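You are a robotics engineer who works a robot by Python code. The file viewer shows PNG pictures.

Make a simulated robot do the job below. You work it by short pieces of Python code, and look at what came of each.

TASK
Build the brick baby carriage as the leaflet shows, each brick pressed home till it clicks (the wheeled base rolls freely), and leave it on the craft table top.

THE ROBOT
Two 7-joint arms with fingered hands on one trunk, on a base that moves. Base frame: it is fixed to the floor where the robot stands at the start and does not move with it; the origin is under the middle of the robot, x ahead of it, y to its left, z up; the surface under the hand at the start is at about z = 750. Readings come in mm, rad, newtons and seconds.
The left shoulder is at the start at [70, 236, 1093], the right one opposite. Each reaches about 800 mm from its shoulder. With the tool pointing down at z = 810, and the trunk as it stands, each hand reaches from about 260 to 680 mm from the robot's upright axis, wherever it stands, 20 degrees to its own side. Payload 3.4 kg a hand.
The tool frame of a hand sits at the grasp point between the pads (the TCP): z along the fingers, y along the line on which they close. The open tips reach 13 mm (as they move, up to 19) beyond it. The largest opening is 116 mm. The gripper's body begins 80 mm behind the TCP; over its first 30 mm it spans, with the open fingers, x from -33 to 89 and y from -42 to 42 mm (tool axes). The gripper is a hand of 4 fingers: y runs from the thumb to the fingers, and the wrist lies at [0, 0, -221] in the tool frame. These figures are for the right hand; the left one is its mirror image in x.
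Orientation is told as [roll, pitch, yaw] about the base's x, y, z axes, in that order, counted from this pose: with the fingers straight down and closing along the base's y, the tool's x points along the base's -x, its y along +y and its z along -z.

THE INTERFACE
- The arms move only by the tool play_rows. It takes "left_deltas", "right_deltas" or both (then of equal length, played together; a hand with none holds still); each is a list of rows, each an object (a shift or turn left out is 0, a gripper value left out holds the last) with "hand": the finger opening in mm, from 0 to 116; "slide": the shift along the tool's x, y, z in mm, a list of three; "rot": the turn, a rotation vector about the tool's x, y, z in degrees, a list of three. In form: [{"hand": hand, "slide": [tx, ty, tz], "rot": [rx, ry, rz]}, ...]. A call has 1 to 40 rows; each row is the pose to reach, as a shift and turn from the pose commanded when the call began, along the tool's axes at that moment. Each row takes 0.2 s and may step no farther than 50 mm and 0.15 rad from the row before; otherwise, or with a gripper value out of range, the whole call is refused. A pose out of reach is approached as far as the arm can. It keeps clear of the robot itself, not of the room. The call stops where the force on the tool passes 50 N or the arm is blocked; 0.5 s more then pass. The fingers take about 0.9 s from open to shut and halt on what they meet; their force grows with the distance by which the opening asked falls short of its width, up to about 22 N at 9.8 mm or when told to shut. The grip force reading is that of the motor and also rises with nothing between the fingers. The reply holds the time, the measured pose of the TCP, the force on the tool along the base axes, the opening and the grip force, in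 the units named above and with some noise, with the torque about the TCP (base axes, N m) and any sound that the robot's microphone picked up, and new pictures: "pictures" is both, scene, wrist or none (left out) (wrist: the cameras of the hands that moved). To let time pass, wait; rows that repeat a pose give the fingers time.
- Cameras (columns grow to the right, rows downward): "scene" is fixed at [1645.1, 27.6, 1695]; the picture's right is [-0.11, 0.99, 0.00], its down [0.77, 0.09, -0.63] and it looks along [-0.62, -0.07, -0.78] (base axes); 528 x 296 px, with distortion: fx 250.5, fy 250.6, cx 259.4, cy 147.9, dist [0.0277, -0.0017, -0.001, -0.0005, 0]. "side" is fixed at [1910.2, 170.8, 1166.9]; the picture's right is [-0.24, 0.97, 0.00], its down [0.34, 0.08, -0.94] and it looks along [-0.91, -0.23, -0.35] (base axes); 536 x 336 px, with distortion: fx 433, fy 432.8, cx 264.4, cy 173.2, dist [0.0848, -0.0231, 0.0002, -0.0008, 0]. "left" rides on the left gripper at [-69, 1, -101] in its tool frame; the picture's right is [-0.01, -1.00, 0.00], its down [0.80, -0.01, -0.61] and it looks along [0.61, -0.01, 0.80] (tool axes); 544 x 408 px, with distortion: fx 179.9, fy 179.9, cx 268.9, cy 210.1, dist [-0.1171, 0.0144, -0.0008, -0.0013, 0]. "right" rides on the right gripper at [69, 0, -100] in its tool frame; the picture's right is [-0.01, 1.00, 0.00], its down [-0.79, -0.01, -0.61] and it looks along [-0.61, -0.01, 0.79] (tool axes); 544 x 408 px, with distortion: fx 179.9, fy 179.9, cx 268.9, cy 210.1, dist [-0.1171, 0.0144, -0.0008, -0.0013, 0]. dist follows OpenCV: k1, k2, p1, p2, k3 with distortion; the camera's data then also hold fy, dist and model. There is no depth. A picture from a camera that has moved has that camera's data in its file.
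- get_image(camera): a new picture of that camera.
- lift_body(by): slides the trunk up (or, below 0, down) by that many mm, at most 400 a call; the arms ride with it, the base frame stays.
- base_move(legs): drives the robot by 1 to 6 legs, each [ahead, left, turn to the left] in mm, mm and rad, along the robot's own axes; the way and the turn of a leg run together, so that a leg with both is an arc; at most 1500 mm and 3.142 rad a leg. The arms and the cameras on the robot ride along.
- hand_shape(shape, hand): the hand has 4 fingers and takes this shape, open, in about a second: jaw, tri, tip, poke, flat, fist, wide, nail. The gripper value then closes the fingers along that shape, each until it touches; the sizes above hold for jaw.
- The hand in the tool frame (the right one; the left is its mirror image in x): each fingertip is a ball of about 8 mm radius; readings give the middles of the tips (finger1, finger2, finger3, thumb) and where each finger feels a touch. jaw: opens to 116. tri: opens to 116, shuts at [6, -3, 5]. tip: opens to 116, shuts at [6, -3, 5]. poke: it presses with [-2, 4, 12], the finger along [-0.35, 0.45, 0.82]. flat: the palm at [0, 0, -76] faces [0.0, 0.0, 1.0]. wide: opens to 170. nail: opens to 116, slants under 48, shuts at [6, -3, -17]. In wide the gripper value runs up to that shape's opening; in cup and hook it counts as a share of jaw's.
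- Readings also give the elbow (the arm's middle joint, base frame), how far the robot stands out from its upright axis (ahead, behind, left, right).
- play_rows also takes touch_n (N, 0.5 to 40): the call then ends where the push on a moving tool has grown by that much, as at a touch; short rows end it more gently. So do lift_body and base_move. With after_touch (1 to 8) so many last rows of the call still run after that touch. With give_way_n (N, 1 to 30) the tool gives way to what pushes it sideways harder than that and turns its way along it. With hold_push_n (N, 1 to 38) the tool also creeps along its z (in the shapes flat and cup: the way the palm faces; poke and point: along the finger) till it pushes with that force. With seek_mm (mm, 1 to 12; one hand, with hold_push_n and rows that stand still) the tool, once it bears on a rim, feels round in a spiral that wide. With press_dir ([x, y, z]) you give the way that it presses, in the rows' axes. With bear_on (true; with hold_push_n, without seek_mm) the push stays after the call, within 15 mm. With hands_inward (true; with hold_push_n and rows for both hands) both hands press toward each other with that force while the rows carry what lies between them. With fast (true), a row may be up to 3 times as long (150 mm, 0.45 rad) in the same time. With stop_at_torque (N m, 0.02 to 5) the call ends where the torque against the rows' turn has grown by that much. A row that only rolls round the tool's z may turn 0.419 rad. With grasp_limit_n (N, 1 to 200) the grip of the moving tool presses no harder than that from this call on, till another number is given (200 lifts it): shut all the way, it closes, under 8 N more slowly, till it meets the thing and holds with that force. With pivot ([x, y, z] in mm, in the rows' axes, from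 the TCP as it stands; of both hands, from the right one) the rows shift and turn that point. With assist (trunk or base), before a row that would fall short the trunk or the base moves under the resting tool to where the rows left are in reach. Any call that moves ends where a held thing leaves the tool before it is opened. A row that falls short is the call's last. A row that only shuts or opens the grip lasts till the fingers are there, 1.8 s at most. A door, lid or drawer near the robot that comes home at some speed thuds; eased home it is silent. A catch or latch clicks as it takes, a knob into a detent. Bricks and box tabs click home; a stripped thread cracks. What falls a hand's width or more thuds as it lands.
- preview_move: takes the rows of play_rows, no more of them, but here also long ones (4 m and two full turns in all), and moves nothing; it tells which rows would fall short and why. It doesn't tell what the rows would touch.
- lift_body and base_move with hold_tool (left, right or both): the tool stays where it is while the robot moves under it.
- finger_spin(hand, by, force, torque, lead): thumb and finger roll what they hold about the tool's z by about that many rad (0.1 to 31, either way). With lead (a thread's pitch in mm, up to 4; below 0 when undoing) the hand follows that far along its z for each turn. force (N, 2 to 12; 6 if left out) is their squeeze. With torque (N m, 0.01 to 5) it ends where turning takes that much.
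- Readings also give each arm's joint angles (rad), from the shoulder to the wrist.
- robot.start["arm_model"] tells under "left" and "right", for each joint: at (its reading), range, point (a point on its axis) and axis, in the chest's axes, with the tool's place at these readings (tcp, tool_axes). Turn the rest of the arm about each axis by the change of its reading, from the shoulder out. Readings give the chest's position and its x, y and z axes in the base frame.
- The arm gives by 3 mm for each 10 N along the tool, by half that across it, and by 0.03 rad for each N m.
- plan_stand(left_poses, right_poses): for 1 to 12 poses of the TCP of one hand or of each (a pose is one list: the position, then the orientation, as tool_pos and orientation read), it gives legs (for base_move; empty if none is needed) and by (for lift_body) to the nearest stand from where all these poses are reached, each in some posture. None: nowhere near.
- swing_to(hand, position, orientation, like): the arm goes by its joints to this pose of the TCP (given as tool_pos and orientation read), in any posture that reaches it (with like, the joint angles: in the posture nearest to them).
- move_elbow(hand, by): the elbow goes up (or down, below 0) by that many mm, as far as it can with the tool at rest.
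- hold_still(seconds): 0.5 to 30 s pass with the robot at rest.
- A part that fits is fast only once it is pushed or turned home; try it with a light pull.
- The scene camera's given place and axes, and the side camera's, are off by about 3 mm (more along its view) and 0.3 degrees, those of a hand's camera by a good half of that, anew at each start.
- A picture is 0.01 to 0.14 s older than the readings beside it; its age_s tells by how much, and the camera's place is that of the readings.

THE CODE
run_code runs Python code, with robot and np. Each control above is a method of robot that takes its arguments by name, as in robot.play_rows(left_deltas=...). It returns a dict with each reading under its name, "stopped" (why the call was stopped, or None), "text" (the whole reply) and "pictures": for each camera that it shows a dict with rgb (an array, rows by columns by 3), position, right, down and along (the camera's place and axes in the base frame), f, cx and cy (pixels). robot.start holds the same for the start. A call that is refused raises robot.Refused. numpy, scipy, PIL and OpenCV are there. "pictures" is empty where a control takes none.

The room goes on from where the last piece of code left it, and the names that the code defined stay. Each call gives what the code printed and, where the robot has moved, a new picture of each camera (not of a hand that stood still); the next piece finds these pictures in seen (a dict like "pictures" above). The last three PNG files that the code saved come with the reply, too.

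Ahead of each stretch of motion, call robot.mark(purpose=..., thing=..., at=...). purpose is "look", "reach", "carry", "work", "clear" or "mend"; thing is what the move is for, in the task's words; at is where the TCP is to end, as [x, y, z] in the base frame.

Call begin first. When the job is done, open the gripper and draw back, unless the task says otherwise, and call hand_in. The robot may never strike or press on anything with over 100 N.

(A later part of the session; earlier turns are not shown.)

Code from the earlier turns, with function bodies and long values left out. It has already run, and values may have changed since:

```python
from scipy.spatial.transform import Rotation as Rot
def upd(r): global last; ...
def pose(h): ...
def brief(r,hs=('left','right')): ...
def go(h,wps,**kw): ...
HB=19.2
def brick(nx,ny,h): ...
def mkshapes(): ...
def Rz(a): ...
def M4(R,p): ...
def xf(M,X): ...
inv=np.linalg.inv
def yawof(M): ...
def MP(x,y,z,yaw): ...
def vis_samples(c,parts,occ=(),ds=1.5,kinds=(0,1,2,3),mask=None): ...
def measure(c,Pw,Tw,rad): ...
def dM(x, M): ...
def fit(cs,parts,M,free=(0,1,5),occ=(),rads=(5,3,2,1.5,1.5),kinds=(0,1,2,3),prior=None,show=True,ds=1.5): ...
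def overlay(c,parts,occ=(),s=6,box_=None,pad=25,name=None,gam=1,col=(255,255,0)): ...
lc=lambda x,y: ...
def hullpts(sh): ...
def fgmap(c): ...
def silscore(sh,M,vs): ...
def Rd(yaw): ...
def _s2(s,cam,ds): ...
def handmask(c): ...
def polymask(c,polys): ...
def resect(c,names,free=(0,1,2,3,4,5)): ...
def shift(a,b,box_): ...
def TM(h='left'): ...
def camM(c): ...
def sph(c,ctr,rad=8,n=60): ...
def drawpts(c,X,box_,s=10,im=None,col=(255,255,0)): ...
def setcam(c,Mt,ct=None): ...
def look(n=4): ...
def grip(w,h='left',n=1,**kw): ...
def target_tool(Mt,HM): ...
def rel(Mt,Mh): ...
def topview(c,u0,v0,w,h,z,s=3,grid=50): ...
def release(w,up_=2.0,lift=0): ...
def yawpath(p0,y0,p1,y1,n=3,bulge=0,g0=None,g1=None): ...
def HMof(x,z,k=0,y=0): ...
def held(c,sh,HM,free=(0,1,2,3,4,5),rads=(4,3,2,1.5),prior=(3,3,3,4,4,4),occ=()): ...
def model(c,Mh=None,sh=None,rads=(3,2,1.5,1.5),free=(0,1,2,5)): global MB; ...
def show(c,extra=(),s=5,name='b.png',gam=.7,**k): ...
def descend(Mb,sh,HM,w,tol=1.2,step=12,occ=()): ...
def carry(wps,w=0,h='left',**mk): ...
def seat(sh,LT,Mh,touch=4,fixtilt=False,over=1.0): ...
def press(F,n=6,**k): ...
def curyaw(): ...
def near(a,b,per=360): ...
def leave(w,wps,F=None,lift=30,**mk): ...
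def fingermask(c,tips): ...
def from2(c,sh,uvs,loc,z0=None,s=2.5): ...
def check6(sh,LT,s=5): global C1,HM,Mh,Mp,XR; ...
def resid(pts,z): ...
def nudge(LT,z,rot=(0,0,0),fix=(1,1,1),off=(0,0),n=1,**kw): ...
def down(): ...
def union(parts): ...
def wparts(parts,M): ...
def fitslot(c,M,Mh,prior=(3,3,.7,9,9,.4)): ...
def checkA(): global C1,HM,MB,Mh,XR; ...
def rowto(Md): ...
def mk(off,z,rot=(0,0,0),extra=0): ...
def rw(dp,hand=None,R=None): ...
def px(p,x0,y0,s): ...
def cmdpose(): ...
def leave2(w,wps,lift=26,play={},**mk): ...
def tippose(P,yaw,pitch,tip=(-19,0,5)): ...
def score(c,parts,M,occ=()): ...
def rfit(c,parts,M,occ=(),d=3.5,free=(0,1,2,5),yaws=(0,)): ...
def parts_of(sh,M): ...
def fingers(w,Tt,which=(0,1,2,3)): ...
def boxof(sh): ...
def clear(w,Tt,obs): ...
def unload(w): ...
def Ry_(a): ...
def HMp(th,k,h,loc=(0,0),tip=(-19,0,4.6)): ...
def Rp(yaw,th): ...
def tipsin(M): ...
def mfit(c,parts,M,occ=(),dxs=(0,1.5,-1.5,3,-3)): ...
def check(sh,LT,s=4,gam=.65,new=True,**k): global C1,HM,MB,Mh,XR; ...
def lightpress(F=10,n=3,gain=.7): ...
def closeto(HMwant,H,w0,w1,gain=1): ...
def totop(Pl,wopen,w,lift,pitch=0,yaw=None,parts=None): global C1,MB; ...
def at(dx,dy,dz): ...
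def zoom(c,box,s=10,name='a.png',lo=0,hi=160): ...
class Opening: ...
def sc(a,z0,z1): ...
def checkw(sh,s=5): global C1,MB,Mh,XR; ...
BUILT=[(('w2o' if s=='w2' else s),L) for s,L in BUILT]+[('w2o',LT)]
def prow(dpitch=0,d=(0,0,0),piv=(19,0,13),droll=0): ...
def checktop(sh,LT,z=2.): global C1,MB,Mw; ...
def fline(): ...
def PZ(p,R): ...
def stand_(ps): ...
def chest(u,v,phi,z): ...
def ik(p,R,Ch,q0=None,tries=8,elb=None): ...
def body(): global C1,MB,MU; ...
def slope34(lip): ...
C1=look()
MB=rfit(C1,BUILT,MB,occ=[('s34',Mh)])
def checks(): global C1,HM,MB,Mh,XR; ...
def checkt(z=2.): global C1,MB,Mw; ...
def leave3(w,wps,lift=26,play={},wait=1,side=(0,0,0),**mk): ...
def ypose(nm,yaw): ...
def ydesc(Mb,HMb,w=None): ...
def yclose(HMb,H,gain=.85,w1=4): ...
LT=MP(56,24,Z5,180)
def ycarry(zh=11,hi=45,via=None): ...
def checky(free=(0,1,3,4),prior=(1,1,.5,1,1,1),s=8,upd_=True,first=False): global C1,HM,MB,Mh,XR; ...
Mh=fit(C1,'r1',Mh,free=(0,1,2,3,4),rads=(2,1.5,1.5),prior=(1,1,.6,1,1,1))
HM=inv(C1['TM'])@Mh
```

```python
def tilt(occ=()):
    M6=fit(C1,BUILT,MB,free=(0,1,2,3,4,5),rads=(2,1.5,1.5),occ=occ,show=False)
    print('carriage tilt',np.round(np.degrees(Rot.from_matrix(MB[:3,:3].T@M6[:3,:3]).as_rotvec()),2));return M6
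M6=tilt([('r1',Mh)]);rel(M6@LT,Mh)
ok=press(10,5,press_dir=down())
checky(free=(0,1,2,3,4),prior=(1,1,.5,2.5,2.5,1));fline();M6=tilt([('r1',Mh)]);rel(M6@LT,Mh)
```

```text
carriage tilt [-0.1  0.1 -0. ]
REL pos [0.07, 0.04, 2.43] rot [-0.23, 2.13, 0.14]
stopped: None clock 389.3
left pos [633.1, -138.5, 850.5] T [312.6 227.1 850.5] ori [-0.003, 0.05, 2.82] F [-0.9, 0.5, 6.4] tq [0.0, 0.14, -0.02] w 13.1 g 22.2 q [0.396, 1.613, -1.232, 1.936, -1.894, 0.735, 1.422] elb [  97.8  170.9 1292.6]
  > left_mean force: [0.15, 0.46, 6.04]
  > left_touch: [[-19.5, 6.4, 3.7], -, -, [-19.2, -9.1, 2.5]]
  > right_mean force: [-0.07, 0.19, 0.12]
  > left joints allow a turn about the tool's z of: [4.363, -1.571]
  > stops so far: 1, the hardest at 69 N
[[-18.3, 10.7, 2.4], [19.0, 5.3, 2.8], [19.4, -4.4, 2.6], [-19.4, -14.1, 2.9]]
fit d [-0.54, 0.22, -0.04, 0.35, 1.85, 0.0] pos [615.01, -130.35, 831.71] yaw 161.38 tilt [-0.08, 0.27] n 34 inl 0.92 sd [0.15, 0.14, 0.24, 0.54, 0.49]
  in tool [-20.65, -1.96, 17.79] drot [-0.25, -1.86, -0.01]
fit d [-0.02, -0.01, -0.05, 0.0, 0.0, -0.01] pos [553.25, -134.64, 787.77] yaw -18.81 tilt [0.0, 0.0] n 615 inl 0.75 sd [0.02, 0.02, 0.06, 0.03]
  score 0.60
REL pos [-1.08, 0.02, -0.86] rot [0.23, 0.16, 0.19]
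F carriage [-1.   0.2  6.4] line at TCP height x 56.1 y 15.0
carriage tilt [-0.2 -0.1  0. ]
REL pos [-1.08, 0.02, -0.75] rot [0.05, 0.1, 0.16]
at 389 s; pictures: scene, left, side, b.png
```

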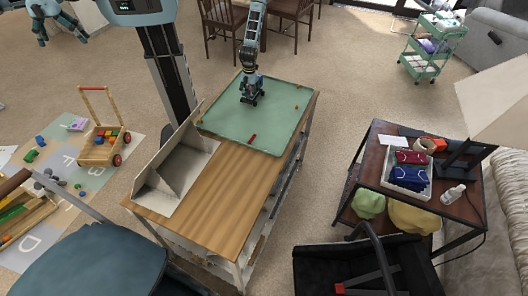

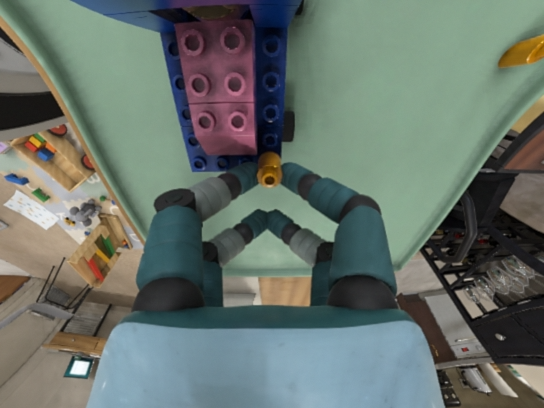

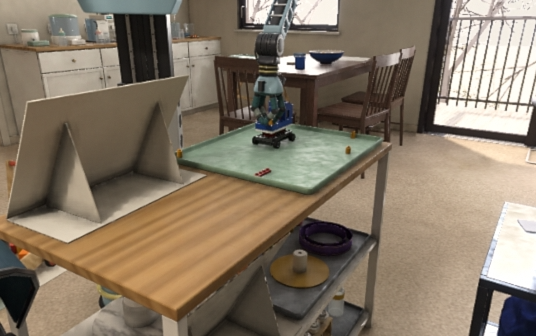

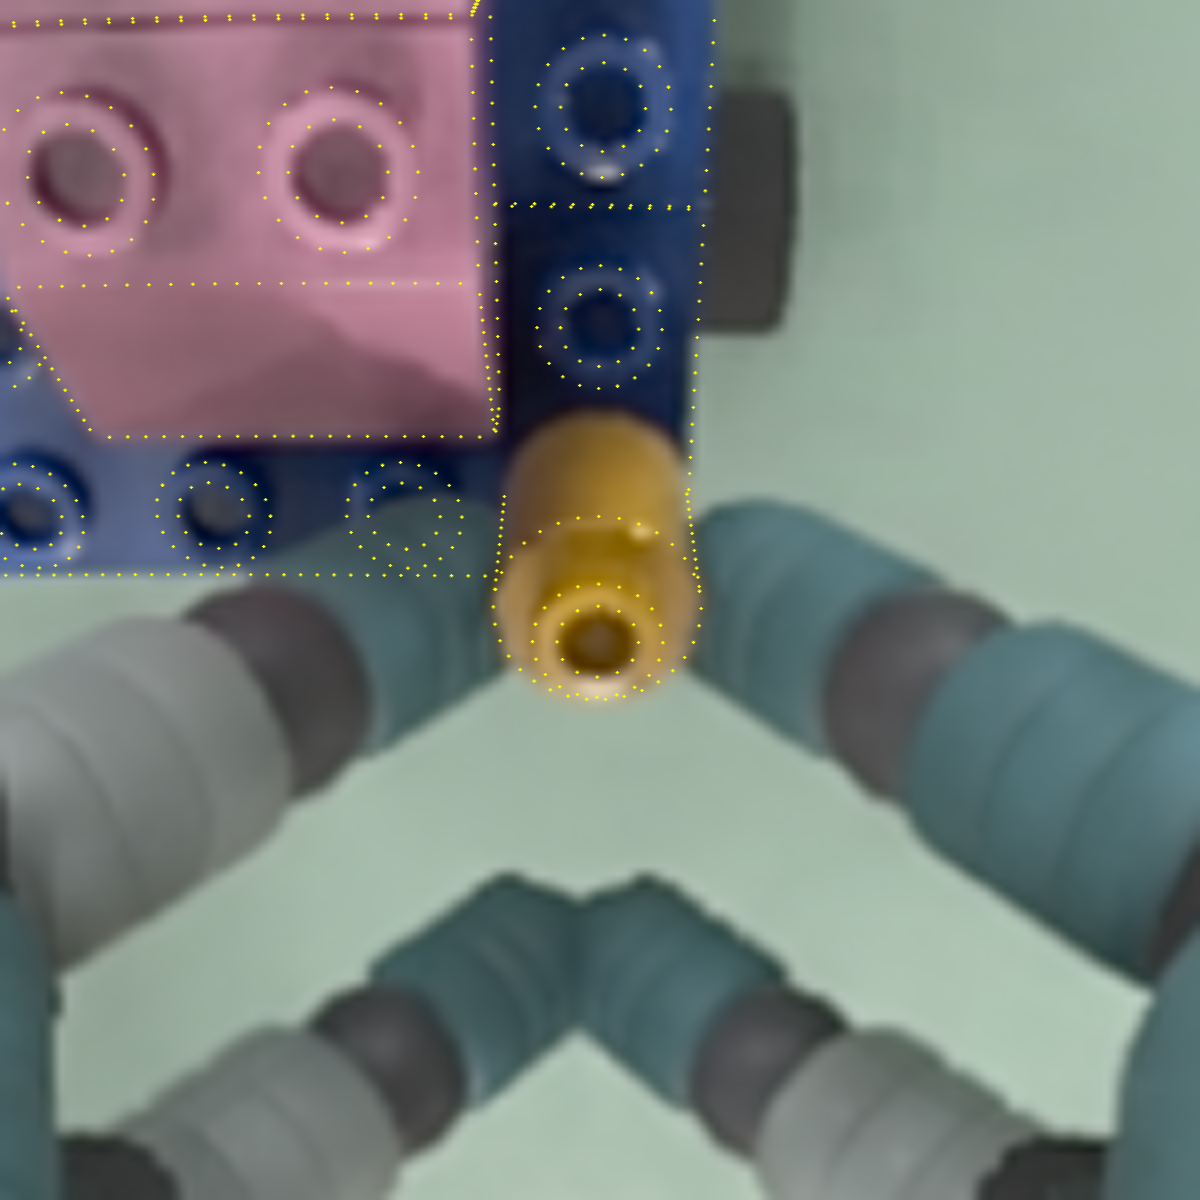

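```python
ok=press(10,4,press_dir=down())
checky(free=(0,1,2,3,4),prior=(1,1,.5,2.5,2.5,1));fline();M6=tilt([('r1',Mh)]);rel(M6@LT,Mh);print(tipsin(MB@LT))
```

```text
stopped: None clock 390.7
left pos [633.0, -138.4, 850.3] T [312.5 227.2 850.3] ori [-0.001, 0.049, 2.819] F [-0.8, -0.2, 9.2] tq [0.02, 0.2, -0.01] w 13.1 g 22.0 q [0.396, 1.611, -1.232, 1.934, -1.892, 0.738, 1.422] elb [  94.8  168.7 1292.5]
  > left_mean force: [-0.03, 0.13, 8.6]
  > left_touch: [[-20.0, 6.9, 5.3], -, -, [-18.7, -8.6, 3.0]]
  > right_mean force: [0.13, 0.07, -0.09]
  > left joints allow a turn about the tool's z of: [4.363, -1.571]
  > stops so far: 1, the hardest at 69 N
[[-18.3, 10.7, 2.4], [19.0, 5.3, 2.8], [19.4, -4.4, 2.6], [-19.4, -14.1, 2.9]]
fit d [-0.09, 0.06, -0.01, 0.21, 0.47, 0.0] pos [614.8, -130.2, 831.51] yaw 161.32 tilt [0.48, 0.15] n 36 inl 0.95 sd [0.15, 0.13, 0.24, 0.53, 0.47]
  in tool [-20.75, -1.99, 17.79] drot [0.05, -0.51, 0.0]
fit d [-0.03, -0.01, -0.01, 0.0, 0.0, 0.0] pos [553.12, -134.37, 787.8] yaw -18.91 tilt [0.0, 0.0] n 619 inl 0.72 sd [0.02, 0.02, 0.06, 0.03]
  score 0.59
REL pos [-1.0, 0.07, -1.09] rot [0.3, -0.41, 0.23]
F carriage [-0.7 -0.4  9.2] line at TCP height x 55.6 y 17.1
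carriage tilt [-0.3 -0.2  0.1]
REL pos [-1.0, 0.05, -0.91] rot [-0.0, -0.57, 0.16]
[[ -2.8  12.8  14.4]
 [-40.    7.1  15.8]
 [-40.3  -2.6  16.1]
 [ -1.5 -12.   13.9]]
at 391 s; pictures: scene, side, b.png
```

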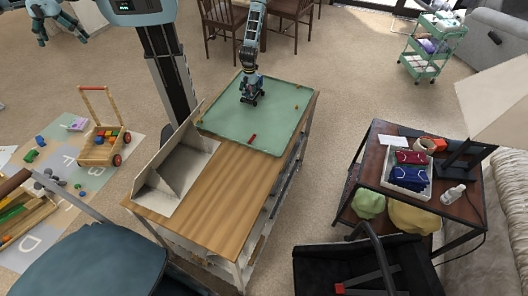

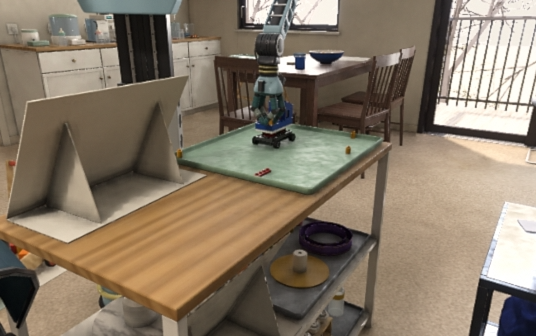

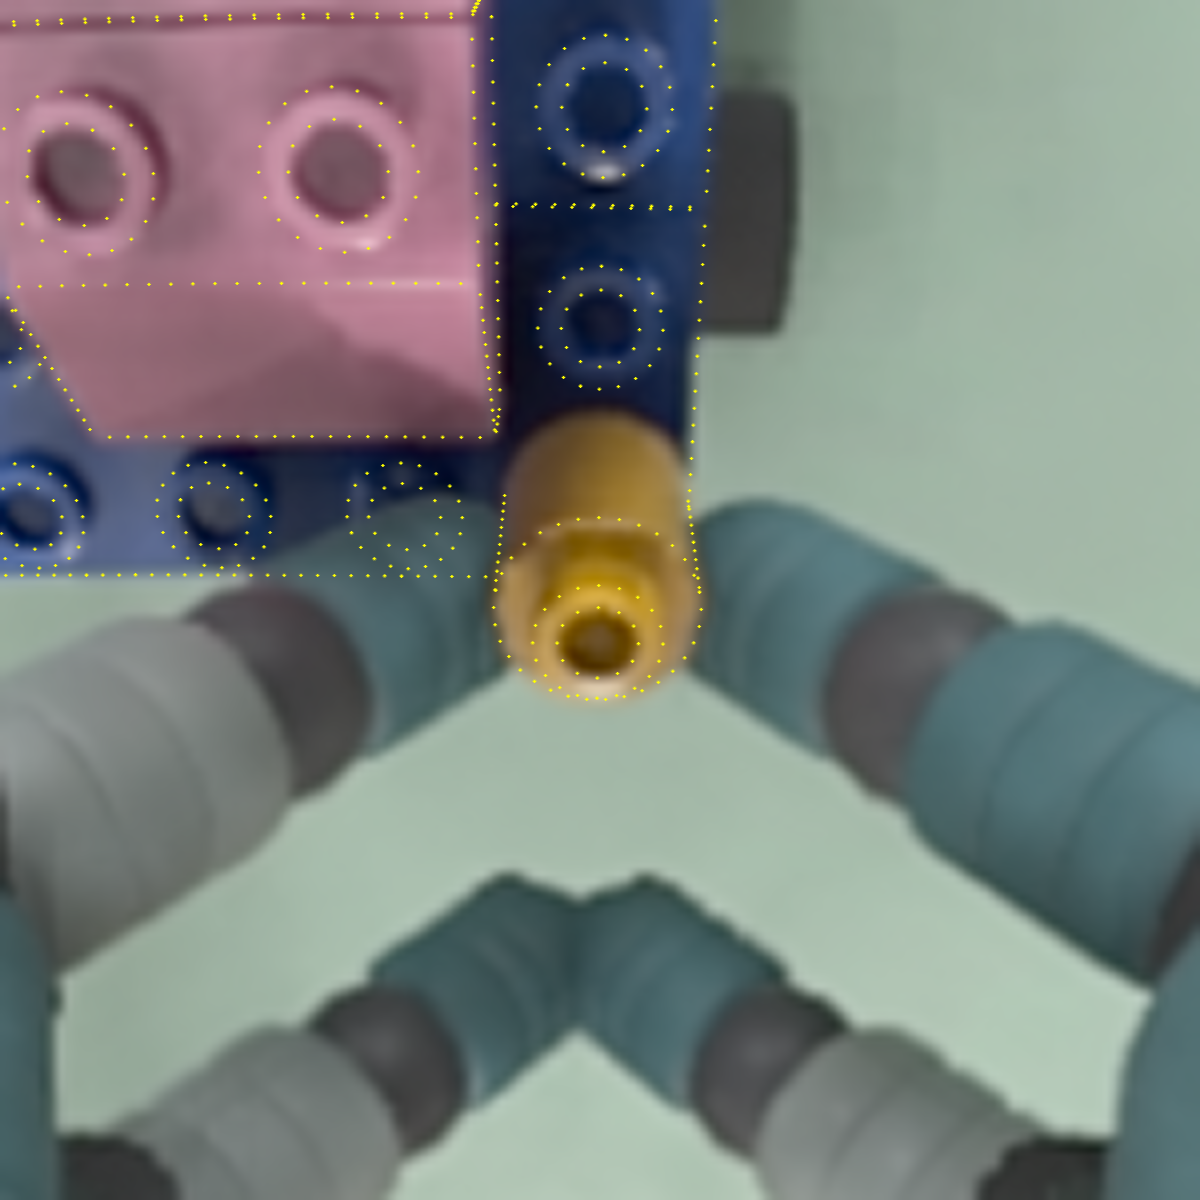

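```python
pm,R=pose('left');pc,_=cmdpose();u=pm[2]-pc[2]
def rw(dz,dx=0,w=None):
    d={'slide':[float(x) for x in R.T@(np.array([0,0,dz])+MB[:3,:3]@np.array([dx,0,0]))]}
    if w is not None:d['hand']=float(w)
    return d
rows=[rw(u*.7),rw(u*.7),rw(u*.9,0,23),rw(u+1.4,-1.2,23),rw(u+1.4,-1.2,23)]
r=upd(robot.play_rows(left_deltas=rows));brief(r,('left',));print(r['left_fingertips'])
C1=look(8);MB=mfit(C1,BUILT,MB,[('r1',MB@LT)]);Mh=fit(C1,'r1',MB@LT,free=(0,1,2,3,4),rads=(2,1.5,1.5),prior=(.2,.2,2,3,3,1));XR=rel(MB@LT,Mh);print(tipsin(MB@LT))
overlay(C1,wparts(BUILT,MB)+[('r1',MB@LT)],s=10,name='b.png',gam=.65,box_=(215,110,325,220))
```

```text
stopped: None clock 392.7
left pos [631.7, -137.1, 851.1] T [310.8 228.  851.1] ori [-0.002, 0.054, 2.817] F [0.3, -0.3, -0.3] tq [-0.02, -0.02, 0.0] w 18.9 g 0.0 q [0.393, 1.623, -1.234, 1.943, -1.888, 0.724, 1.419] elb [  94.5  166.5 1296.4]
  > left_touch: [-, -, -, [-18.0, -8.9, 2.7]]
  > left joints allow a turn about the tool's z of: [4.363, -1.571]
  > stops so far: 1, the hardest at 69 N
[[-18.9, 17.4, 3.9], [18.9, 9.2, 2.9], [19.2, -9.8, 1.5], [-18.7, -16.8, 2.4]]
fit d [-0.05, -0.02, -0.07, 0.0, 0.0, 0.02] pos [551.61, -133.78, 787.32] yaw -18.99 tilt [0.0, 0.0] n 627 inl 0.75 sd [0.02, 0.02, 0.06, 0.03]
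  score 0.62
fit d [0.08, -0.01, 0.53, -0.84, 1.46, 0.0] pos [612.46, -129.32, 832.65] yaw 161.00 tilt [1.46, 0.84] n 61 inl 0.72 sd [0.09, 0.08, 0.36, 0.42, 0.55]
REL pos [-0.08, -0.02, 0.53] rot [1.27, -1.1, -0.0]
[[ -2.3  18.6  14. ]
 [-39.9  10.1  17.1]
 [-40.   -8.9  18.5]
 [ -2.2 -15.6  15.6]]
at 393 s; pictures: scene, left, side, b.png
```

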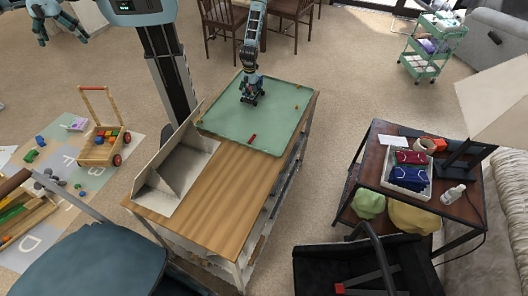

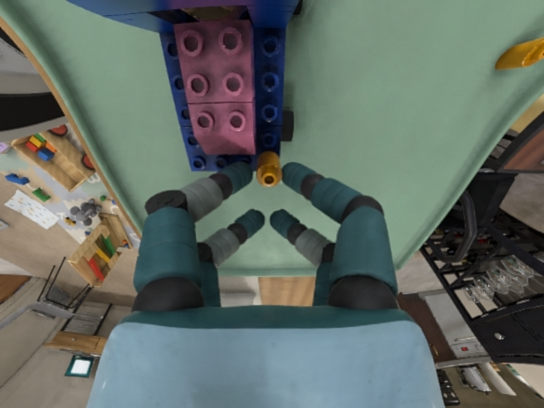

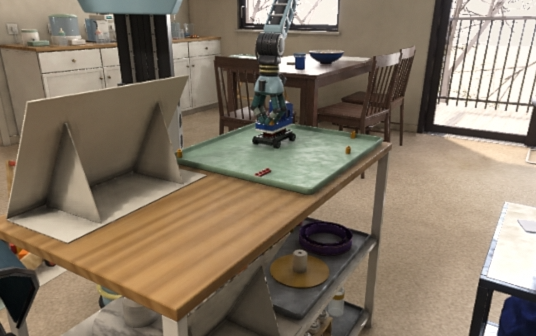

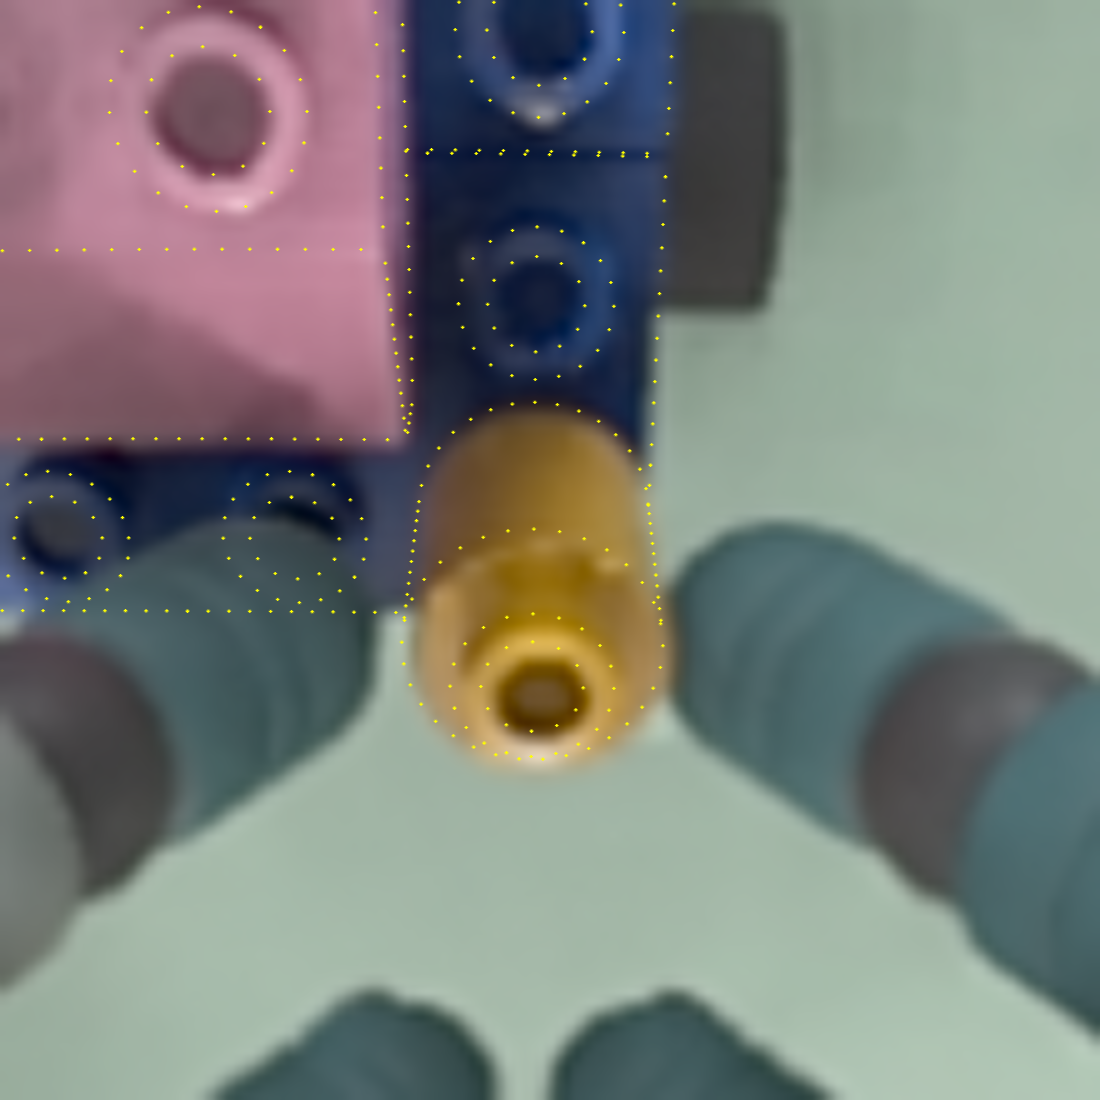

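```python
pm,R=pose('left');ax=xf(MB@LT,np.array([0,0,15.]))
Rn=Rz(np.radians(25))@R
pn=ax-Rn@np.array([-18.9,-.9,3.]);pn[2]=pm[2]
r=go('left',[(pn,Rn,None)],rstep=.14,ease=False)
C1=look(8);MB=mfit(C1,BUILT,MB,[('r1',MB@LT)]);tp=tipsin(MB@LT);print(tp)
H=inv(TM())@MB@LT@MP(0,0,15,0);print(H[:3,3])
overlay(C1,wparts(BUILT,MB)+[('r1',MB@LT)],s=10,name='b.png',gam=.65,box_=(215,110,325,220))
```

```text
stopped: None clock 394.7
left pos [629.8, -130.0, 850.8] T [306.8 234.2 850.8] ori [-0.003, 0.05, -3.024] F [-0.6, 0.4, 0.1] tq [0.0, 0.0, -0.04] w 17.4 g 0.0 q [0.389, 1.625, -1.23, 1.936, -1.913, 0.728, 1.869] elb [  94.5  166.5 1296.4]
  > left_touch: [-, -, -, [-21.0, -8.8, 3.0]]
  > left joints allow a turn about the tool's z of: [4.887, -1.047]
  > stops so far: 1, the hardest at 69 N
fit d [0.14, 0.22, -0.14, 0.0, 0.0, -0.44] pos [550.23, -132.41, 786.41] yaw -19.84 tilt [0.0, 0.0] n 173 inl 0.38 sd [0.04, 0.05, 0.12, 0.08]
  score 0.12
[[ -8.4  17.2  14.9]
 [-39.1  -5.6  17.6]
 [-30.9 -22.7  19.1]
 [  5.4 -11.2  14.7]]
[-18.7  -3.3   3.7]
at 395 s; pictures: scene, left, side, b.png
```

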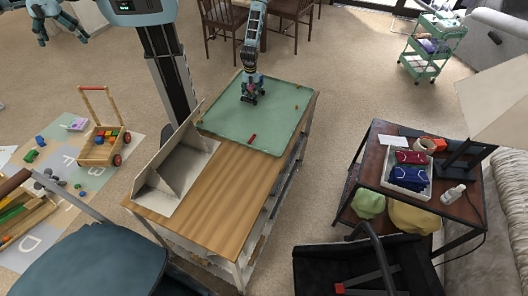

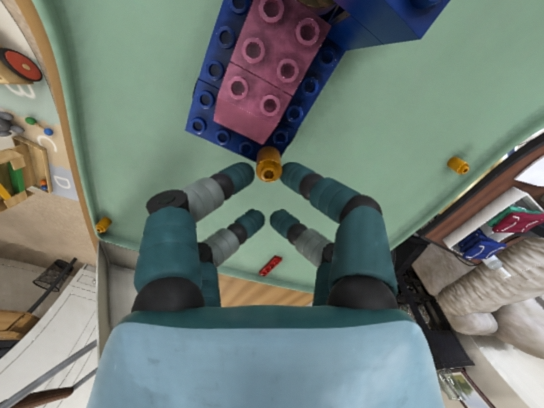

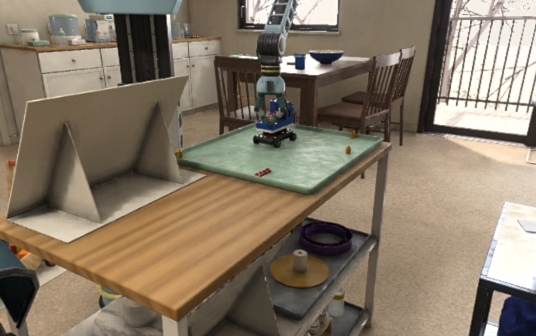

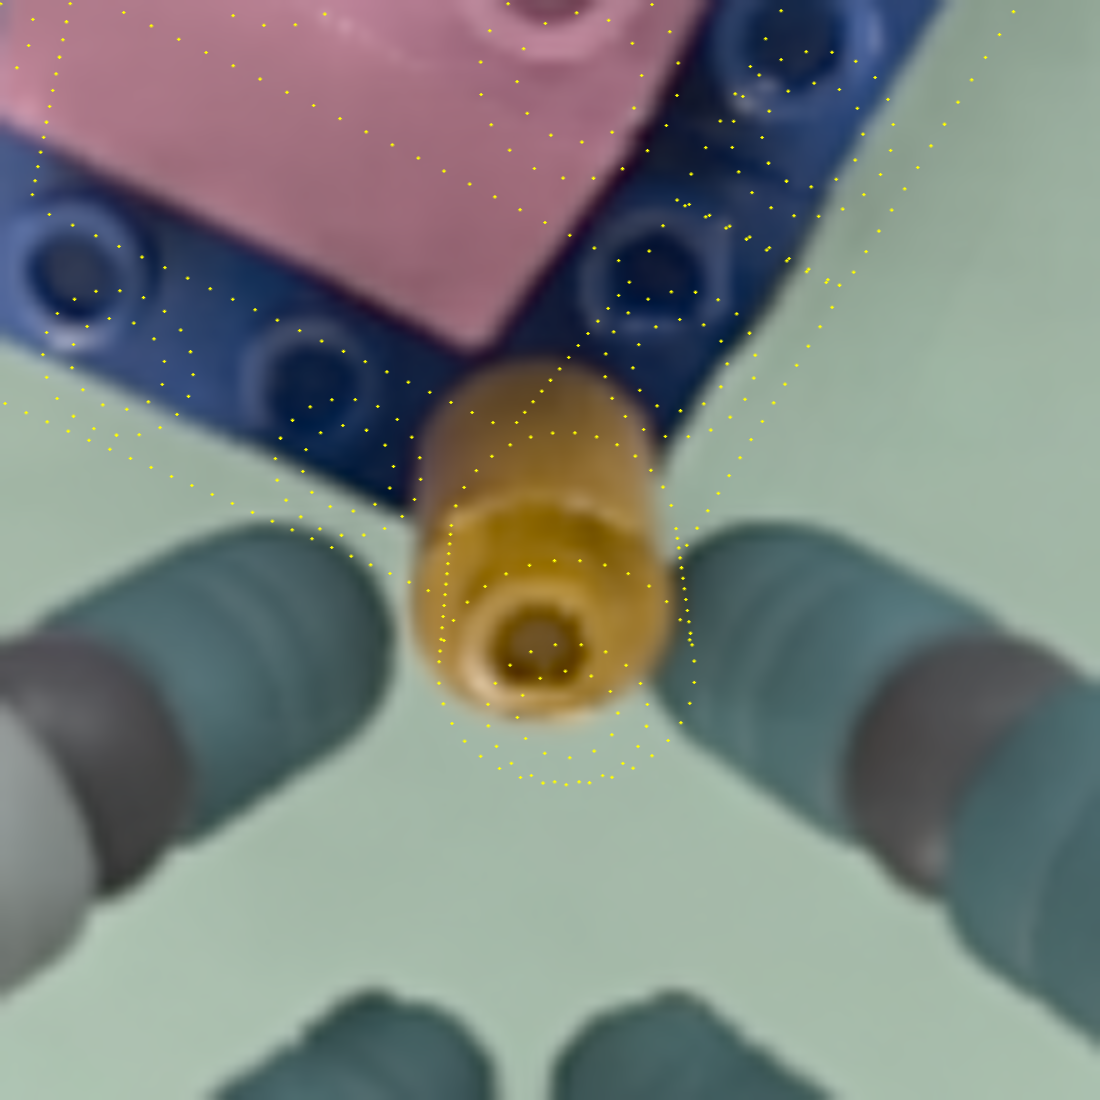

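```python
MB[2,3]=787.3;MB=MB@MP(-4,0,0,.8)
MB=rfit(C1,BUILT,MB,[('r1',MB@LT)],d=3);Mh=fit(C1,'r1',MB@LT,free=(0,1,2,3,4),rads=(2,1.5,1.5),prior=(.2,.2,2,3,3,1));XR=rel(MB@LT,Mh)
H=inv(TM())@MB@LT@MP(0,0,14.6,0);print(H[:3,3],tipsin(MB@LT))
overlay(C1,wparts(BUILT,MB)+[('r1',MB@LT)],s=10,name='b.png',gam=.65,box_=(215,110,325,220))
```

```text
fit d [-0.06, 0.04, 0.15, 0.0, 0.0, 0.01] pos [544.65, -134.26, 787.45] yaw -20.26 tilt [0.0, 0.0] n 502 inl 0.73 sd [0.02, 0.02, 0.05, 0.03]
score 0.60
fit d [0.07, -0.08, 0.46, 0.05, 1.13, 0.0] pos [605.57, -131.22, 832.71] yaw 159.74 tilt [1.13, -0.05] n 59 inl 0.77 sd [0.09, 0.08, 0.37, 0.38, 0.52]
REL pos [-0.09, 0.05, 0.46] rot [0.34, -1.08, -0.0]
[-24.4  -1.7   2.7] [[-12.9  13.1  13.9]
 [-43.5  -9.9  16.6]
 [-35.1 -27.   18. ]
 [  1.1 -15.3  13.7]]
at 395 s; pictures: b.png
```

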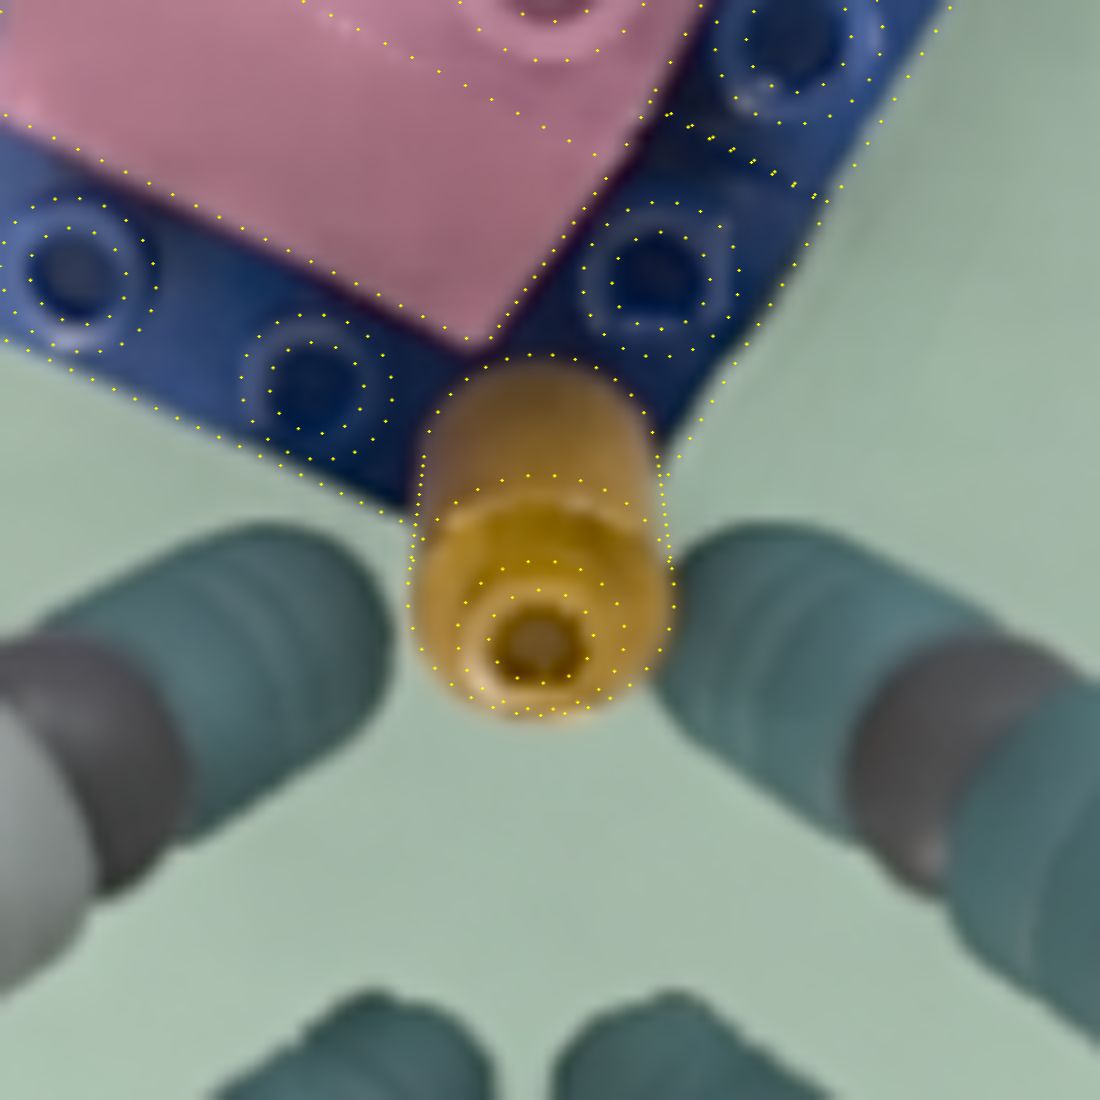

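```python
d=[-5.0,-.5,-.6]
rows=[{'hand':31.},{'hand':31.,'slide':d},{'hand':31.,'slide':d}]
r=upd(robot.play_rows(left_deltas=rows));brief(r,('left',));print(r['left_fingertips'])
C1=look(8);MB=rfit(C1,BUILT,MB,[('r1',MB@LT)],d=2);H=inv(TM())@MB@LT@MP(0,0,14.6,0);print(H[:3,3],tipsin(MB@LT))
overlay(C1,wparts(BUILT,MB)+[('r1',MB@LT)],s=10,name='b.png',gam=.65,box_=(215,110,325,220))
```

```text
stopped: None clock 396.0
left pos [625.7, -131.1, 852.1] T [303.2 231.8 852.1] ori [-0.003, 0.05, -3.024] F [-0.2, 0.2, 0.0] tq [-0.02, 0.0, -0.03] w 31.4 g 0.1 q [0.384, 1.639, -1.237, 1.948, -1.92, 0.716, 1.876] elb [  94.4  167.6 1301.3]
  > left joints allow a turn about the tool's z of: [4.887, -1.047]
  > stops so far: 1, the hardest at 69 N
[[-18.6, 23.1, 3.6], [19.2, 22.5, 5.1], [18.7, -23.2, 3.8], [-18.9, -23.6, 5.7]]
fit d [0.0, 0.12, 0.73, 0.0, 0.0, -0.11] pos [545.33, -134.36, 788.18] yaw -20.36 tilt [0.0, 0.0] n 532 inl 0.71 sd [0.02, 0.02, 0.05, 0.03]
score 0.59
[-19.6  -2.    3.5] [[-12.4  21.9  14.5]
 [-45.8   4.2  14.9]
 [-24.4 -36.3  16.3]
 [  9.1 -19.6  12.5]]
at 396 s; pictures: scene, left, side, b.png
```

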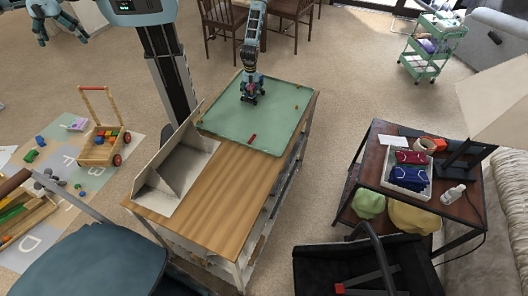

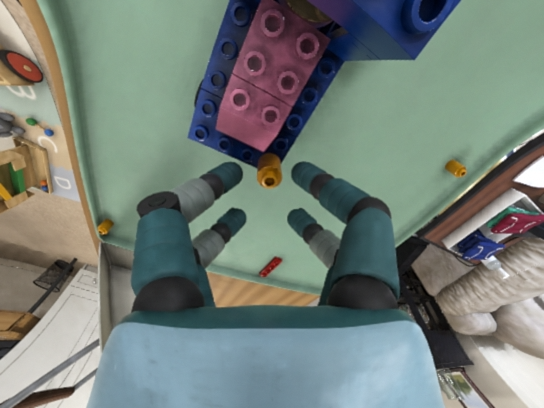

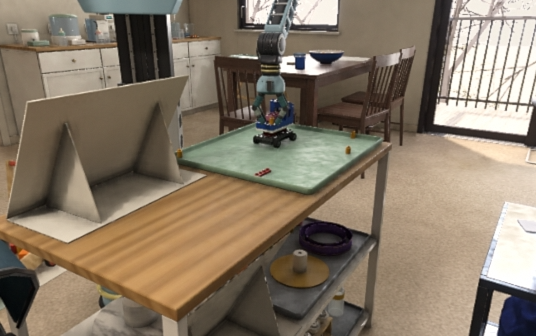

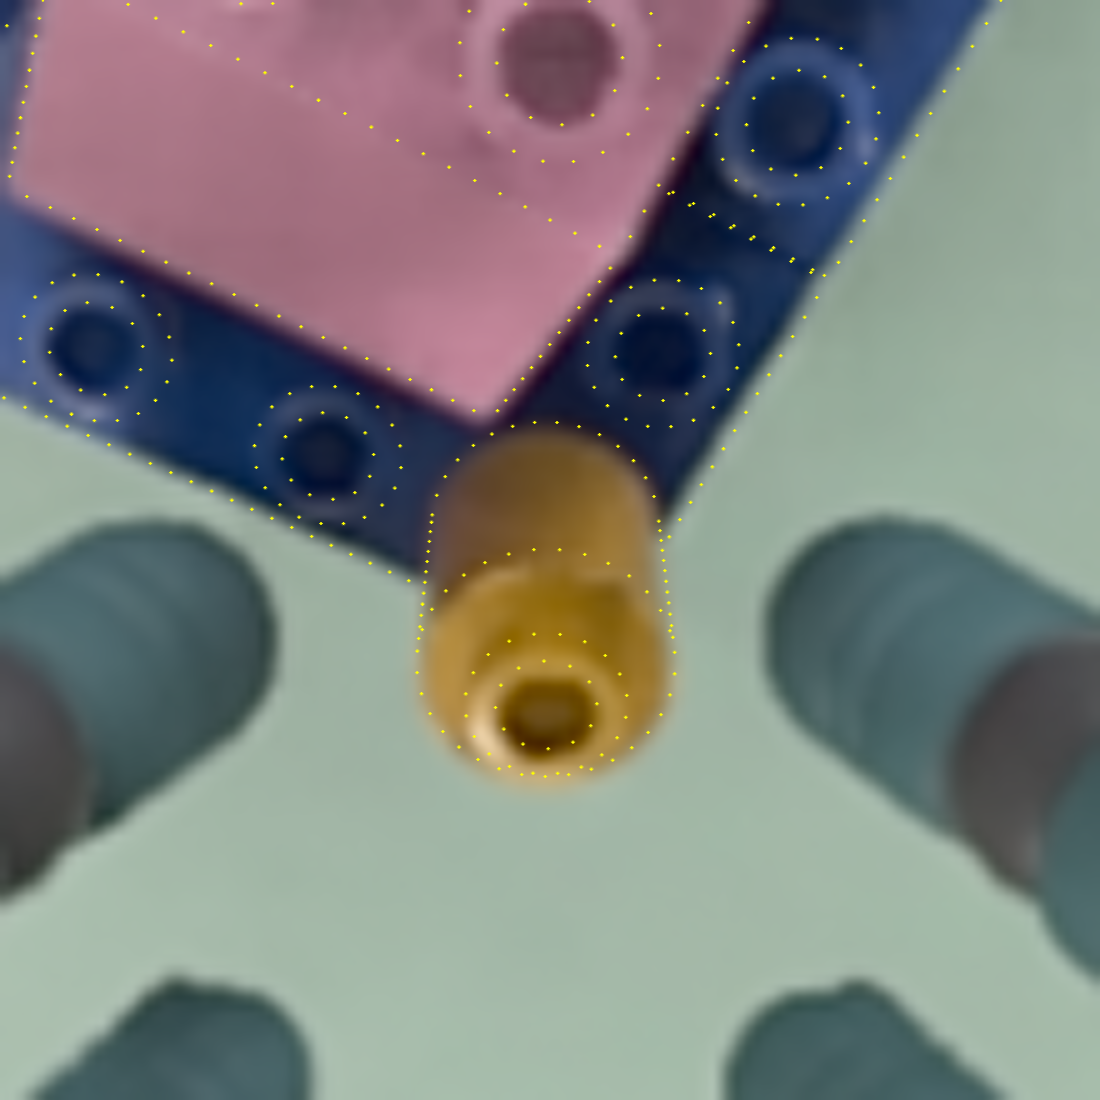

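```python
d=[-.3,-.7,-.3]
r=upd(robot.play_rows(left_deltas=[{'hand':24.,'slide':d},{'hand':3.,'slide':d},{'hand':3.,'slide':d}]));brief(r,('left',));print(r['left_fingertips'])
ok=press(10,6,press_dir=down())
C1=look(8);MB=rfit(C1,BUILT,MB,[('r1',MB@LT)],d=2);Mh=fit(C1,'r1',MB@LT,free=(0,1,2,3,4),rads=(2,1.5,1.5),prior=(.2,.2,2,3,3,1));XR=rel(MB@LT,Mh);print(tipsin(MB@LT));fline()
overlay(C1,wparts(BUILT,MB)+[('r1',MB@LT)],s=10,name='b.png',gam=.65,box_=(215,110,325,220))
```

```text
stopped: None clock 397.8
left pos [625.3, -129.5, 852.5] T [302.4 233.2 852.5] ori [-0.001, 0.05, -3.024] F [-1.0, 0.7, -0.2] tq [-0.02, -0.02, -0.02] w 10.8 g 18.4 q [0.382, 1.641, -1.237, 1.946, -1.915, 0.714, 1.873] elb [  94.4  167.6 1301.3]
  > left_mean force: [0.34, 0.12, 0.45]
  > left_touch: [[-18.8, 7.4, 4.2], -, -, [-18.8, -7.5, 3.7]]
  > right_mean force: [0.07, 0.27, -0.38]
  > left joints allow a turn about the tool's z of: [4.887, -1.047]
  > stops so far: 1, the hardest at 69 N
[[-19.1, 13.0, 4.0], [18.1, 5.8, 1.6], [19.1, -4.8, 2.0], [-18.8, -13.1, 3.9]]
stopped: None clock 399.3
left pos [624.6, -129.0, 850.9] T [301.5 233.5 850.9] ori [-0.002, 0.046, -3.026] F [0.6, 0.2, 9.5] tq [-0.07, 0.18, 0.0] w 11.2 g 17.9 q [0.382, 1.632, -1.236, 1.936, -1.909, 0.719, 1.866] elb [  94.1  168.9 1299.6]
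  > left_mean force: [0.05, 0.29, 8.02]
  > left_touch: [[-20.5, 9.2, 6.2], -, -, [-19.1, -7.9, 4.7]]
  > right_mean force: [0.0, -0.14, 0.11]
  > left joints allow a turn about the tool's z of: [4.887, -1.047]
  > stops so far: 1, the hardest at 69 N
[[-19.4, 12.3, 4.0], [18.1, 5.8, 1.6], [19.1, -5.5, 2.3], [-18.8, -13.1, 3.9]]
fit d [-0.04, 0.02, -0.13, 0.0, 0.0, -0.04] pos [544.94, -132.85, 788.05] yaw -20.73 tilt [0.0, 0.0] n 510 inl 0.74 sd [0.02, 0.02, 0.05, 0.03]
score 0.59
fit d [0.05, -0.05, 0.52, 0.74, 0.68, 0.0] pos [605.86, -130.28, 833.37] yaw 159.27 tilt [0.68, -0.74] n 31 inl 0.95 sd [0.1, 0.09, 0.37, 0.47, 0.67]
REL pos [-0.07, 0.03, 0.52] rot [-0.45, -0.9, 0.0]
[[ -5.7  11.9  13.1]
 [-35.9 -11.   17.3]
 [-31.6 -21.5  16.6]
 [  5.4 -10.9  13.3]]
F carriage [0.5 0.4 9.5] line at TCP height x 58.0 y 18.2
at 399 s; pictures: scene, left, side, b.png
```

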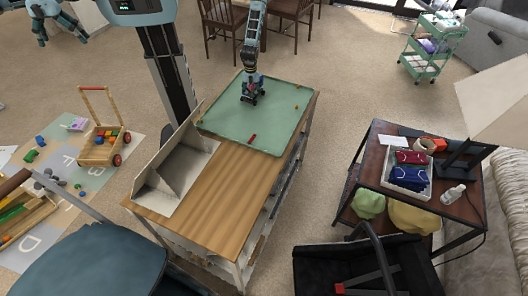

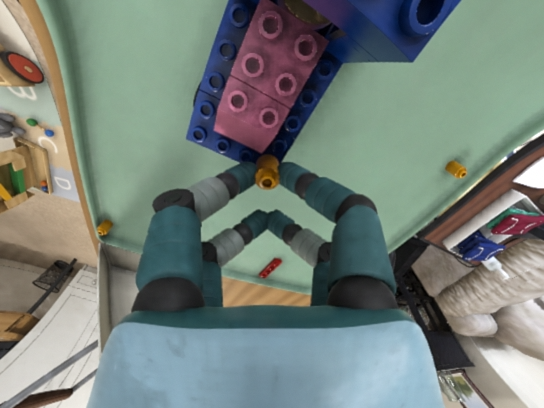

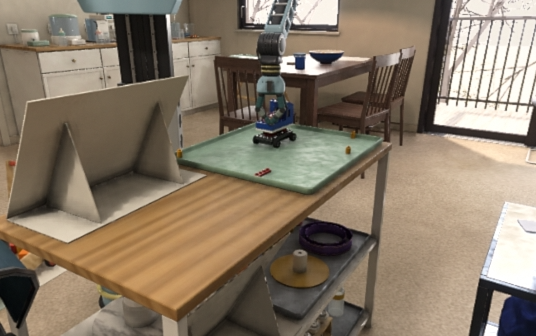

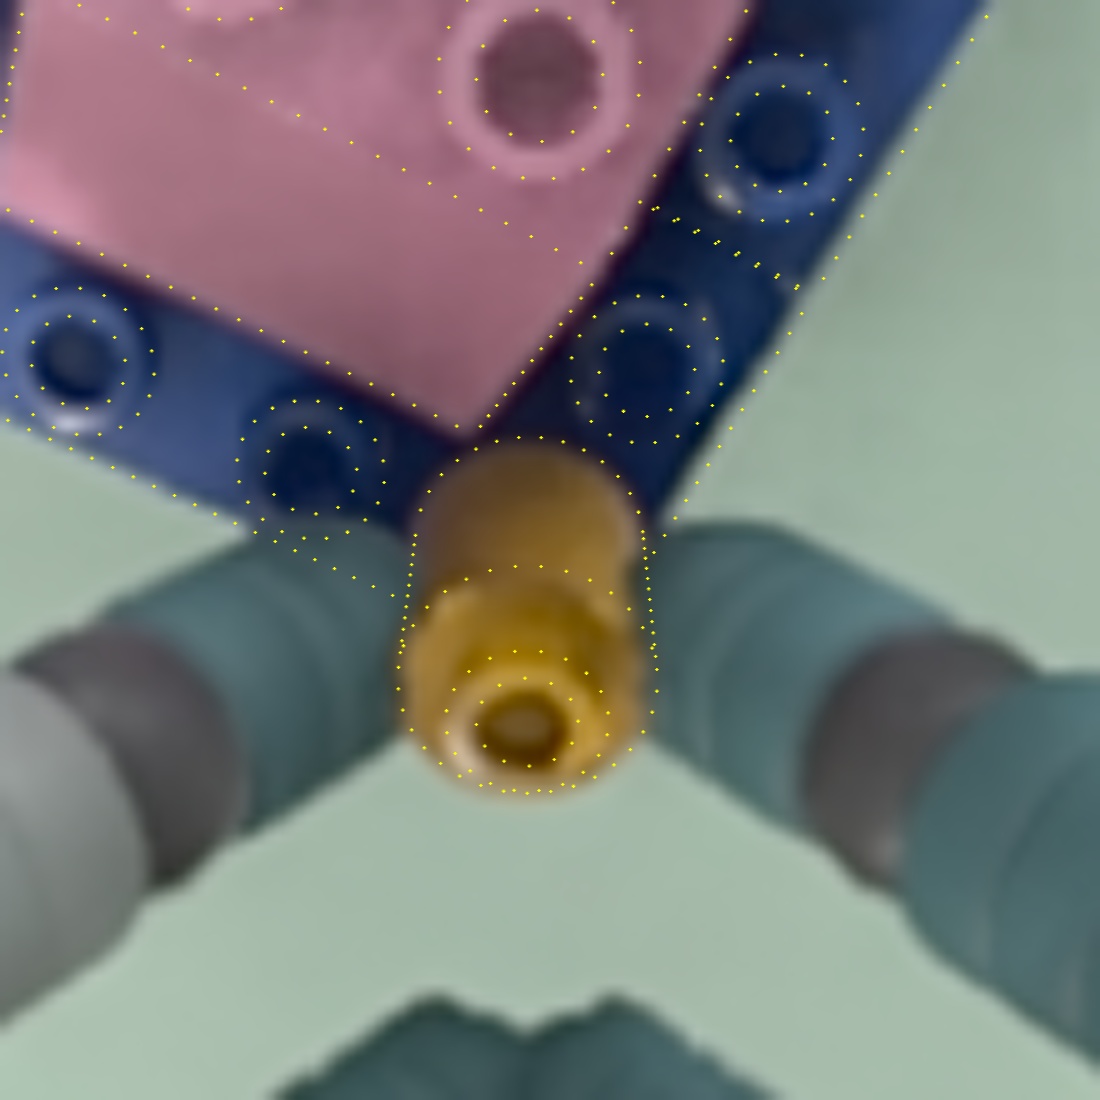

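```python
pm,R=pose('left')
def ytop(z0=.5,yaw=None,w=30):
    global C1,MB,Mh,XR
    pm,R=pose('left');Rt=R if yaw is None else Rp(yaw,3)
    pt=xf(MB@LT,np.array([0,0,z0+HB+4.5+9+3.]))-Rt@np.array([-18.6,.3,4.])
    r=leave3(w,[(pt,Rt,w)],lift=pt[2]-pm[2]-3,step=11,wait=0)
    r=grip(0)
    C1=look(8);MB=rfit(C1,BUILT,MB,[('r1',MB@LT)],d=2);tp=tipsin(MB@LT);print(tp)
    overlay(C1,wparts(BUILT,MB)+[('r1',MB@LT)],s=10,name='b.png',gam=.65,box_=(215,100,325,210))
    return tp
tp=ytop()
```

```text
stopped: None clock 401.1
left pos [623.7, -127.8, 873.6] T [300.3 234.3 873.6] ori [-0.003, 0.049, -3.025] F [0.3, -0.9, 0.4] tq [-0.02, 0.02, -0.02] w 29.4 g 0.1 q [0.394, 1.707, -1.22, 2.0, -1.869, 0.73, 1.852] elb [  90.1  162.6 1316.1]
  > left joints allow a turn about the tool's z of: [4.887, -1.047]
  > stops so far: 1, the hardest at 69 N
stopped: None clock 402.9
left pos [623.5, -128.9, 873.1] T [300.5 233.2 873.1] ori [-0.003, 0.051, -3.026] F [0.0, 0.6, 0.4] tq [-0.02, -0.02, -0.01] w 0.0 g 19.0 q [0.394, 1.705, -1.218, 2.0, -1.869, 0.731, 1.854] elb [  90.1  162.6 1316.1]
  > left_mean force: [0.04, 0.11, -0.03]
  > right_mean force: [0.07, -0.04, 0.12]
  > left joints allow a turn about the tool's z of: [4.887, -1.047]
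  > stops so far: 1, the hardest at 69 N
[[-18.8, 8.4, 4.9], [19.5, 4.8, 5.5], [19.8, -11.3, 3.7], [-19.1, -5.2, 4.6]]
fit d [-0.04, 0.05, -0.65, 0.0, 0.0, -0.09] pos [544.99, -134.37, 787.41] yaw -20.37 tilt [0.0, 0.0] n 587 inl 0.78 sd [0.02, 0.02, 0.06, 0.04]
score 0.63
[[ -3.    7.4  35. ]
 [-35.5 -13.2  36.4]
 [-28.4 -27.6  38.2]
 [  3.5  -4.5  35.3]]
at 403 s; pictures: scene, left, side, b.png
```

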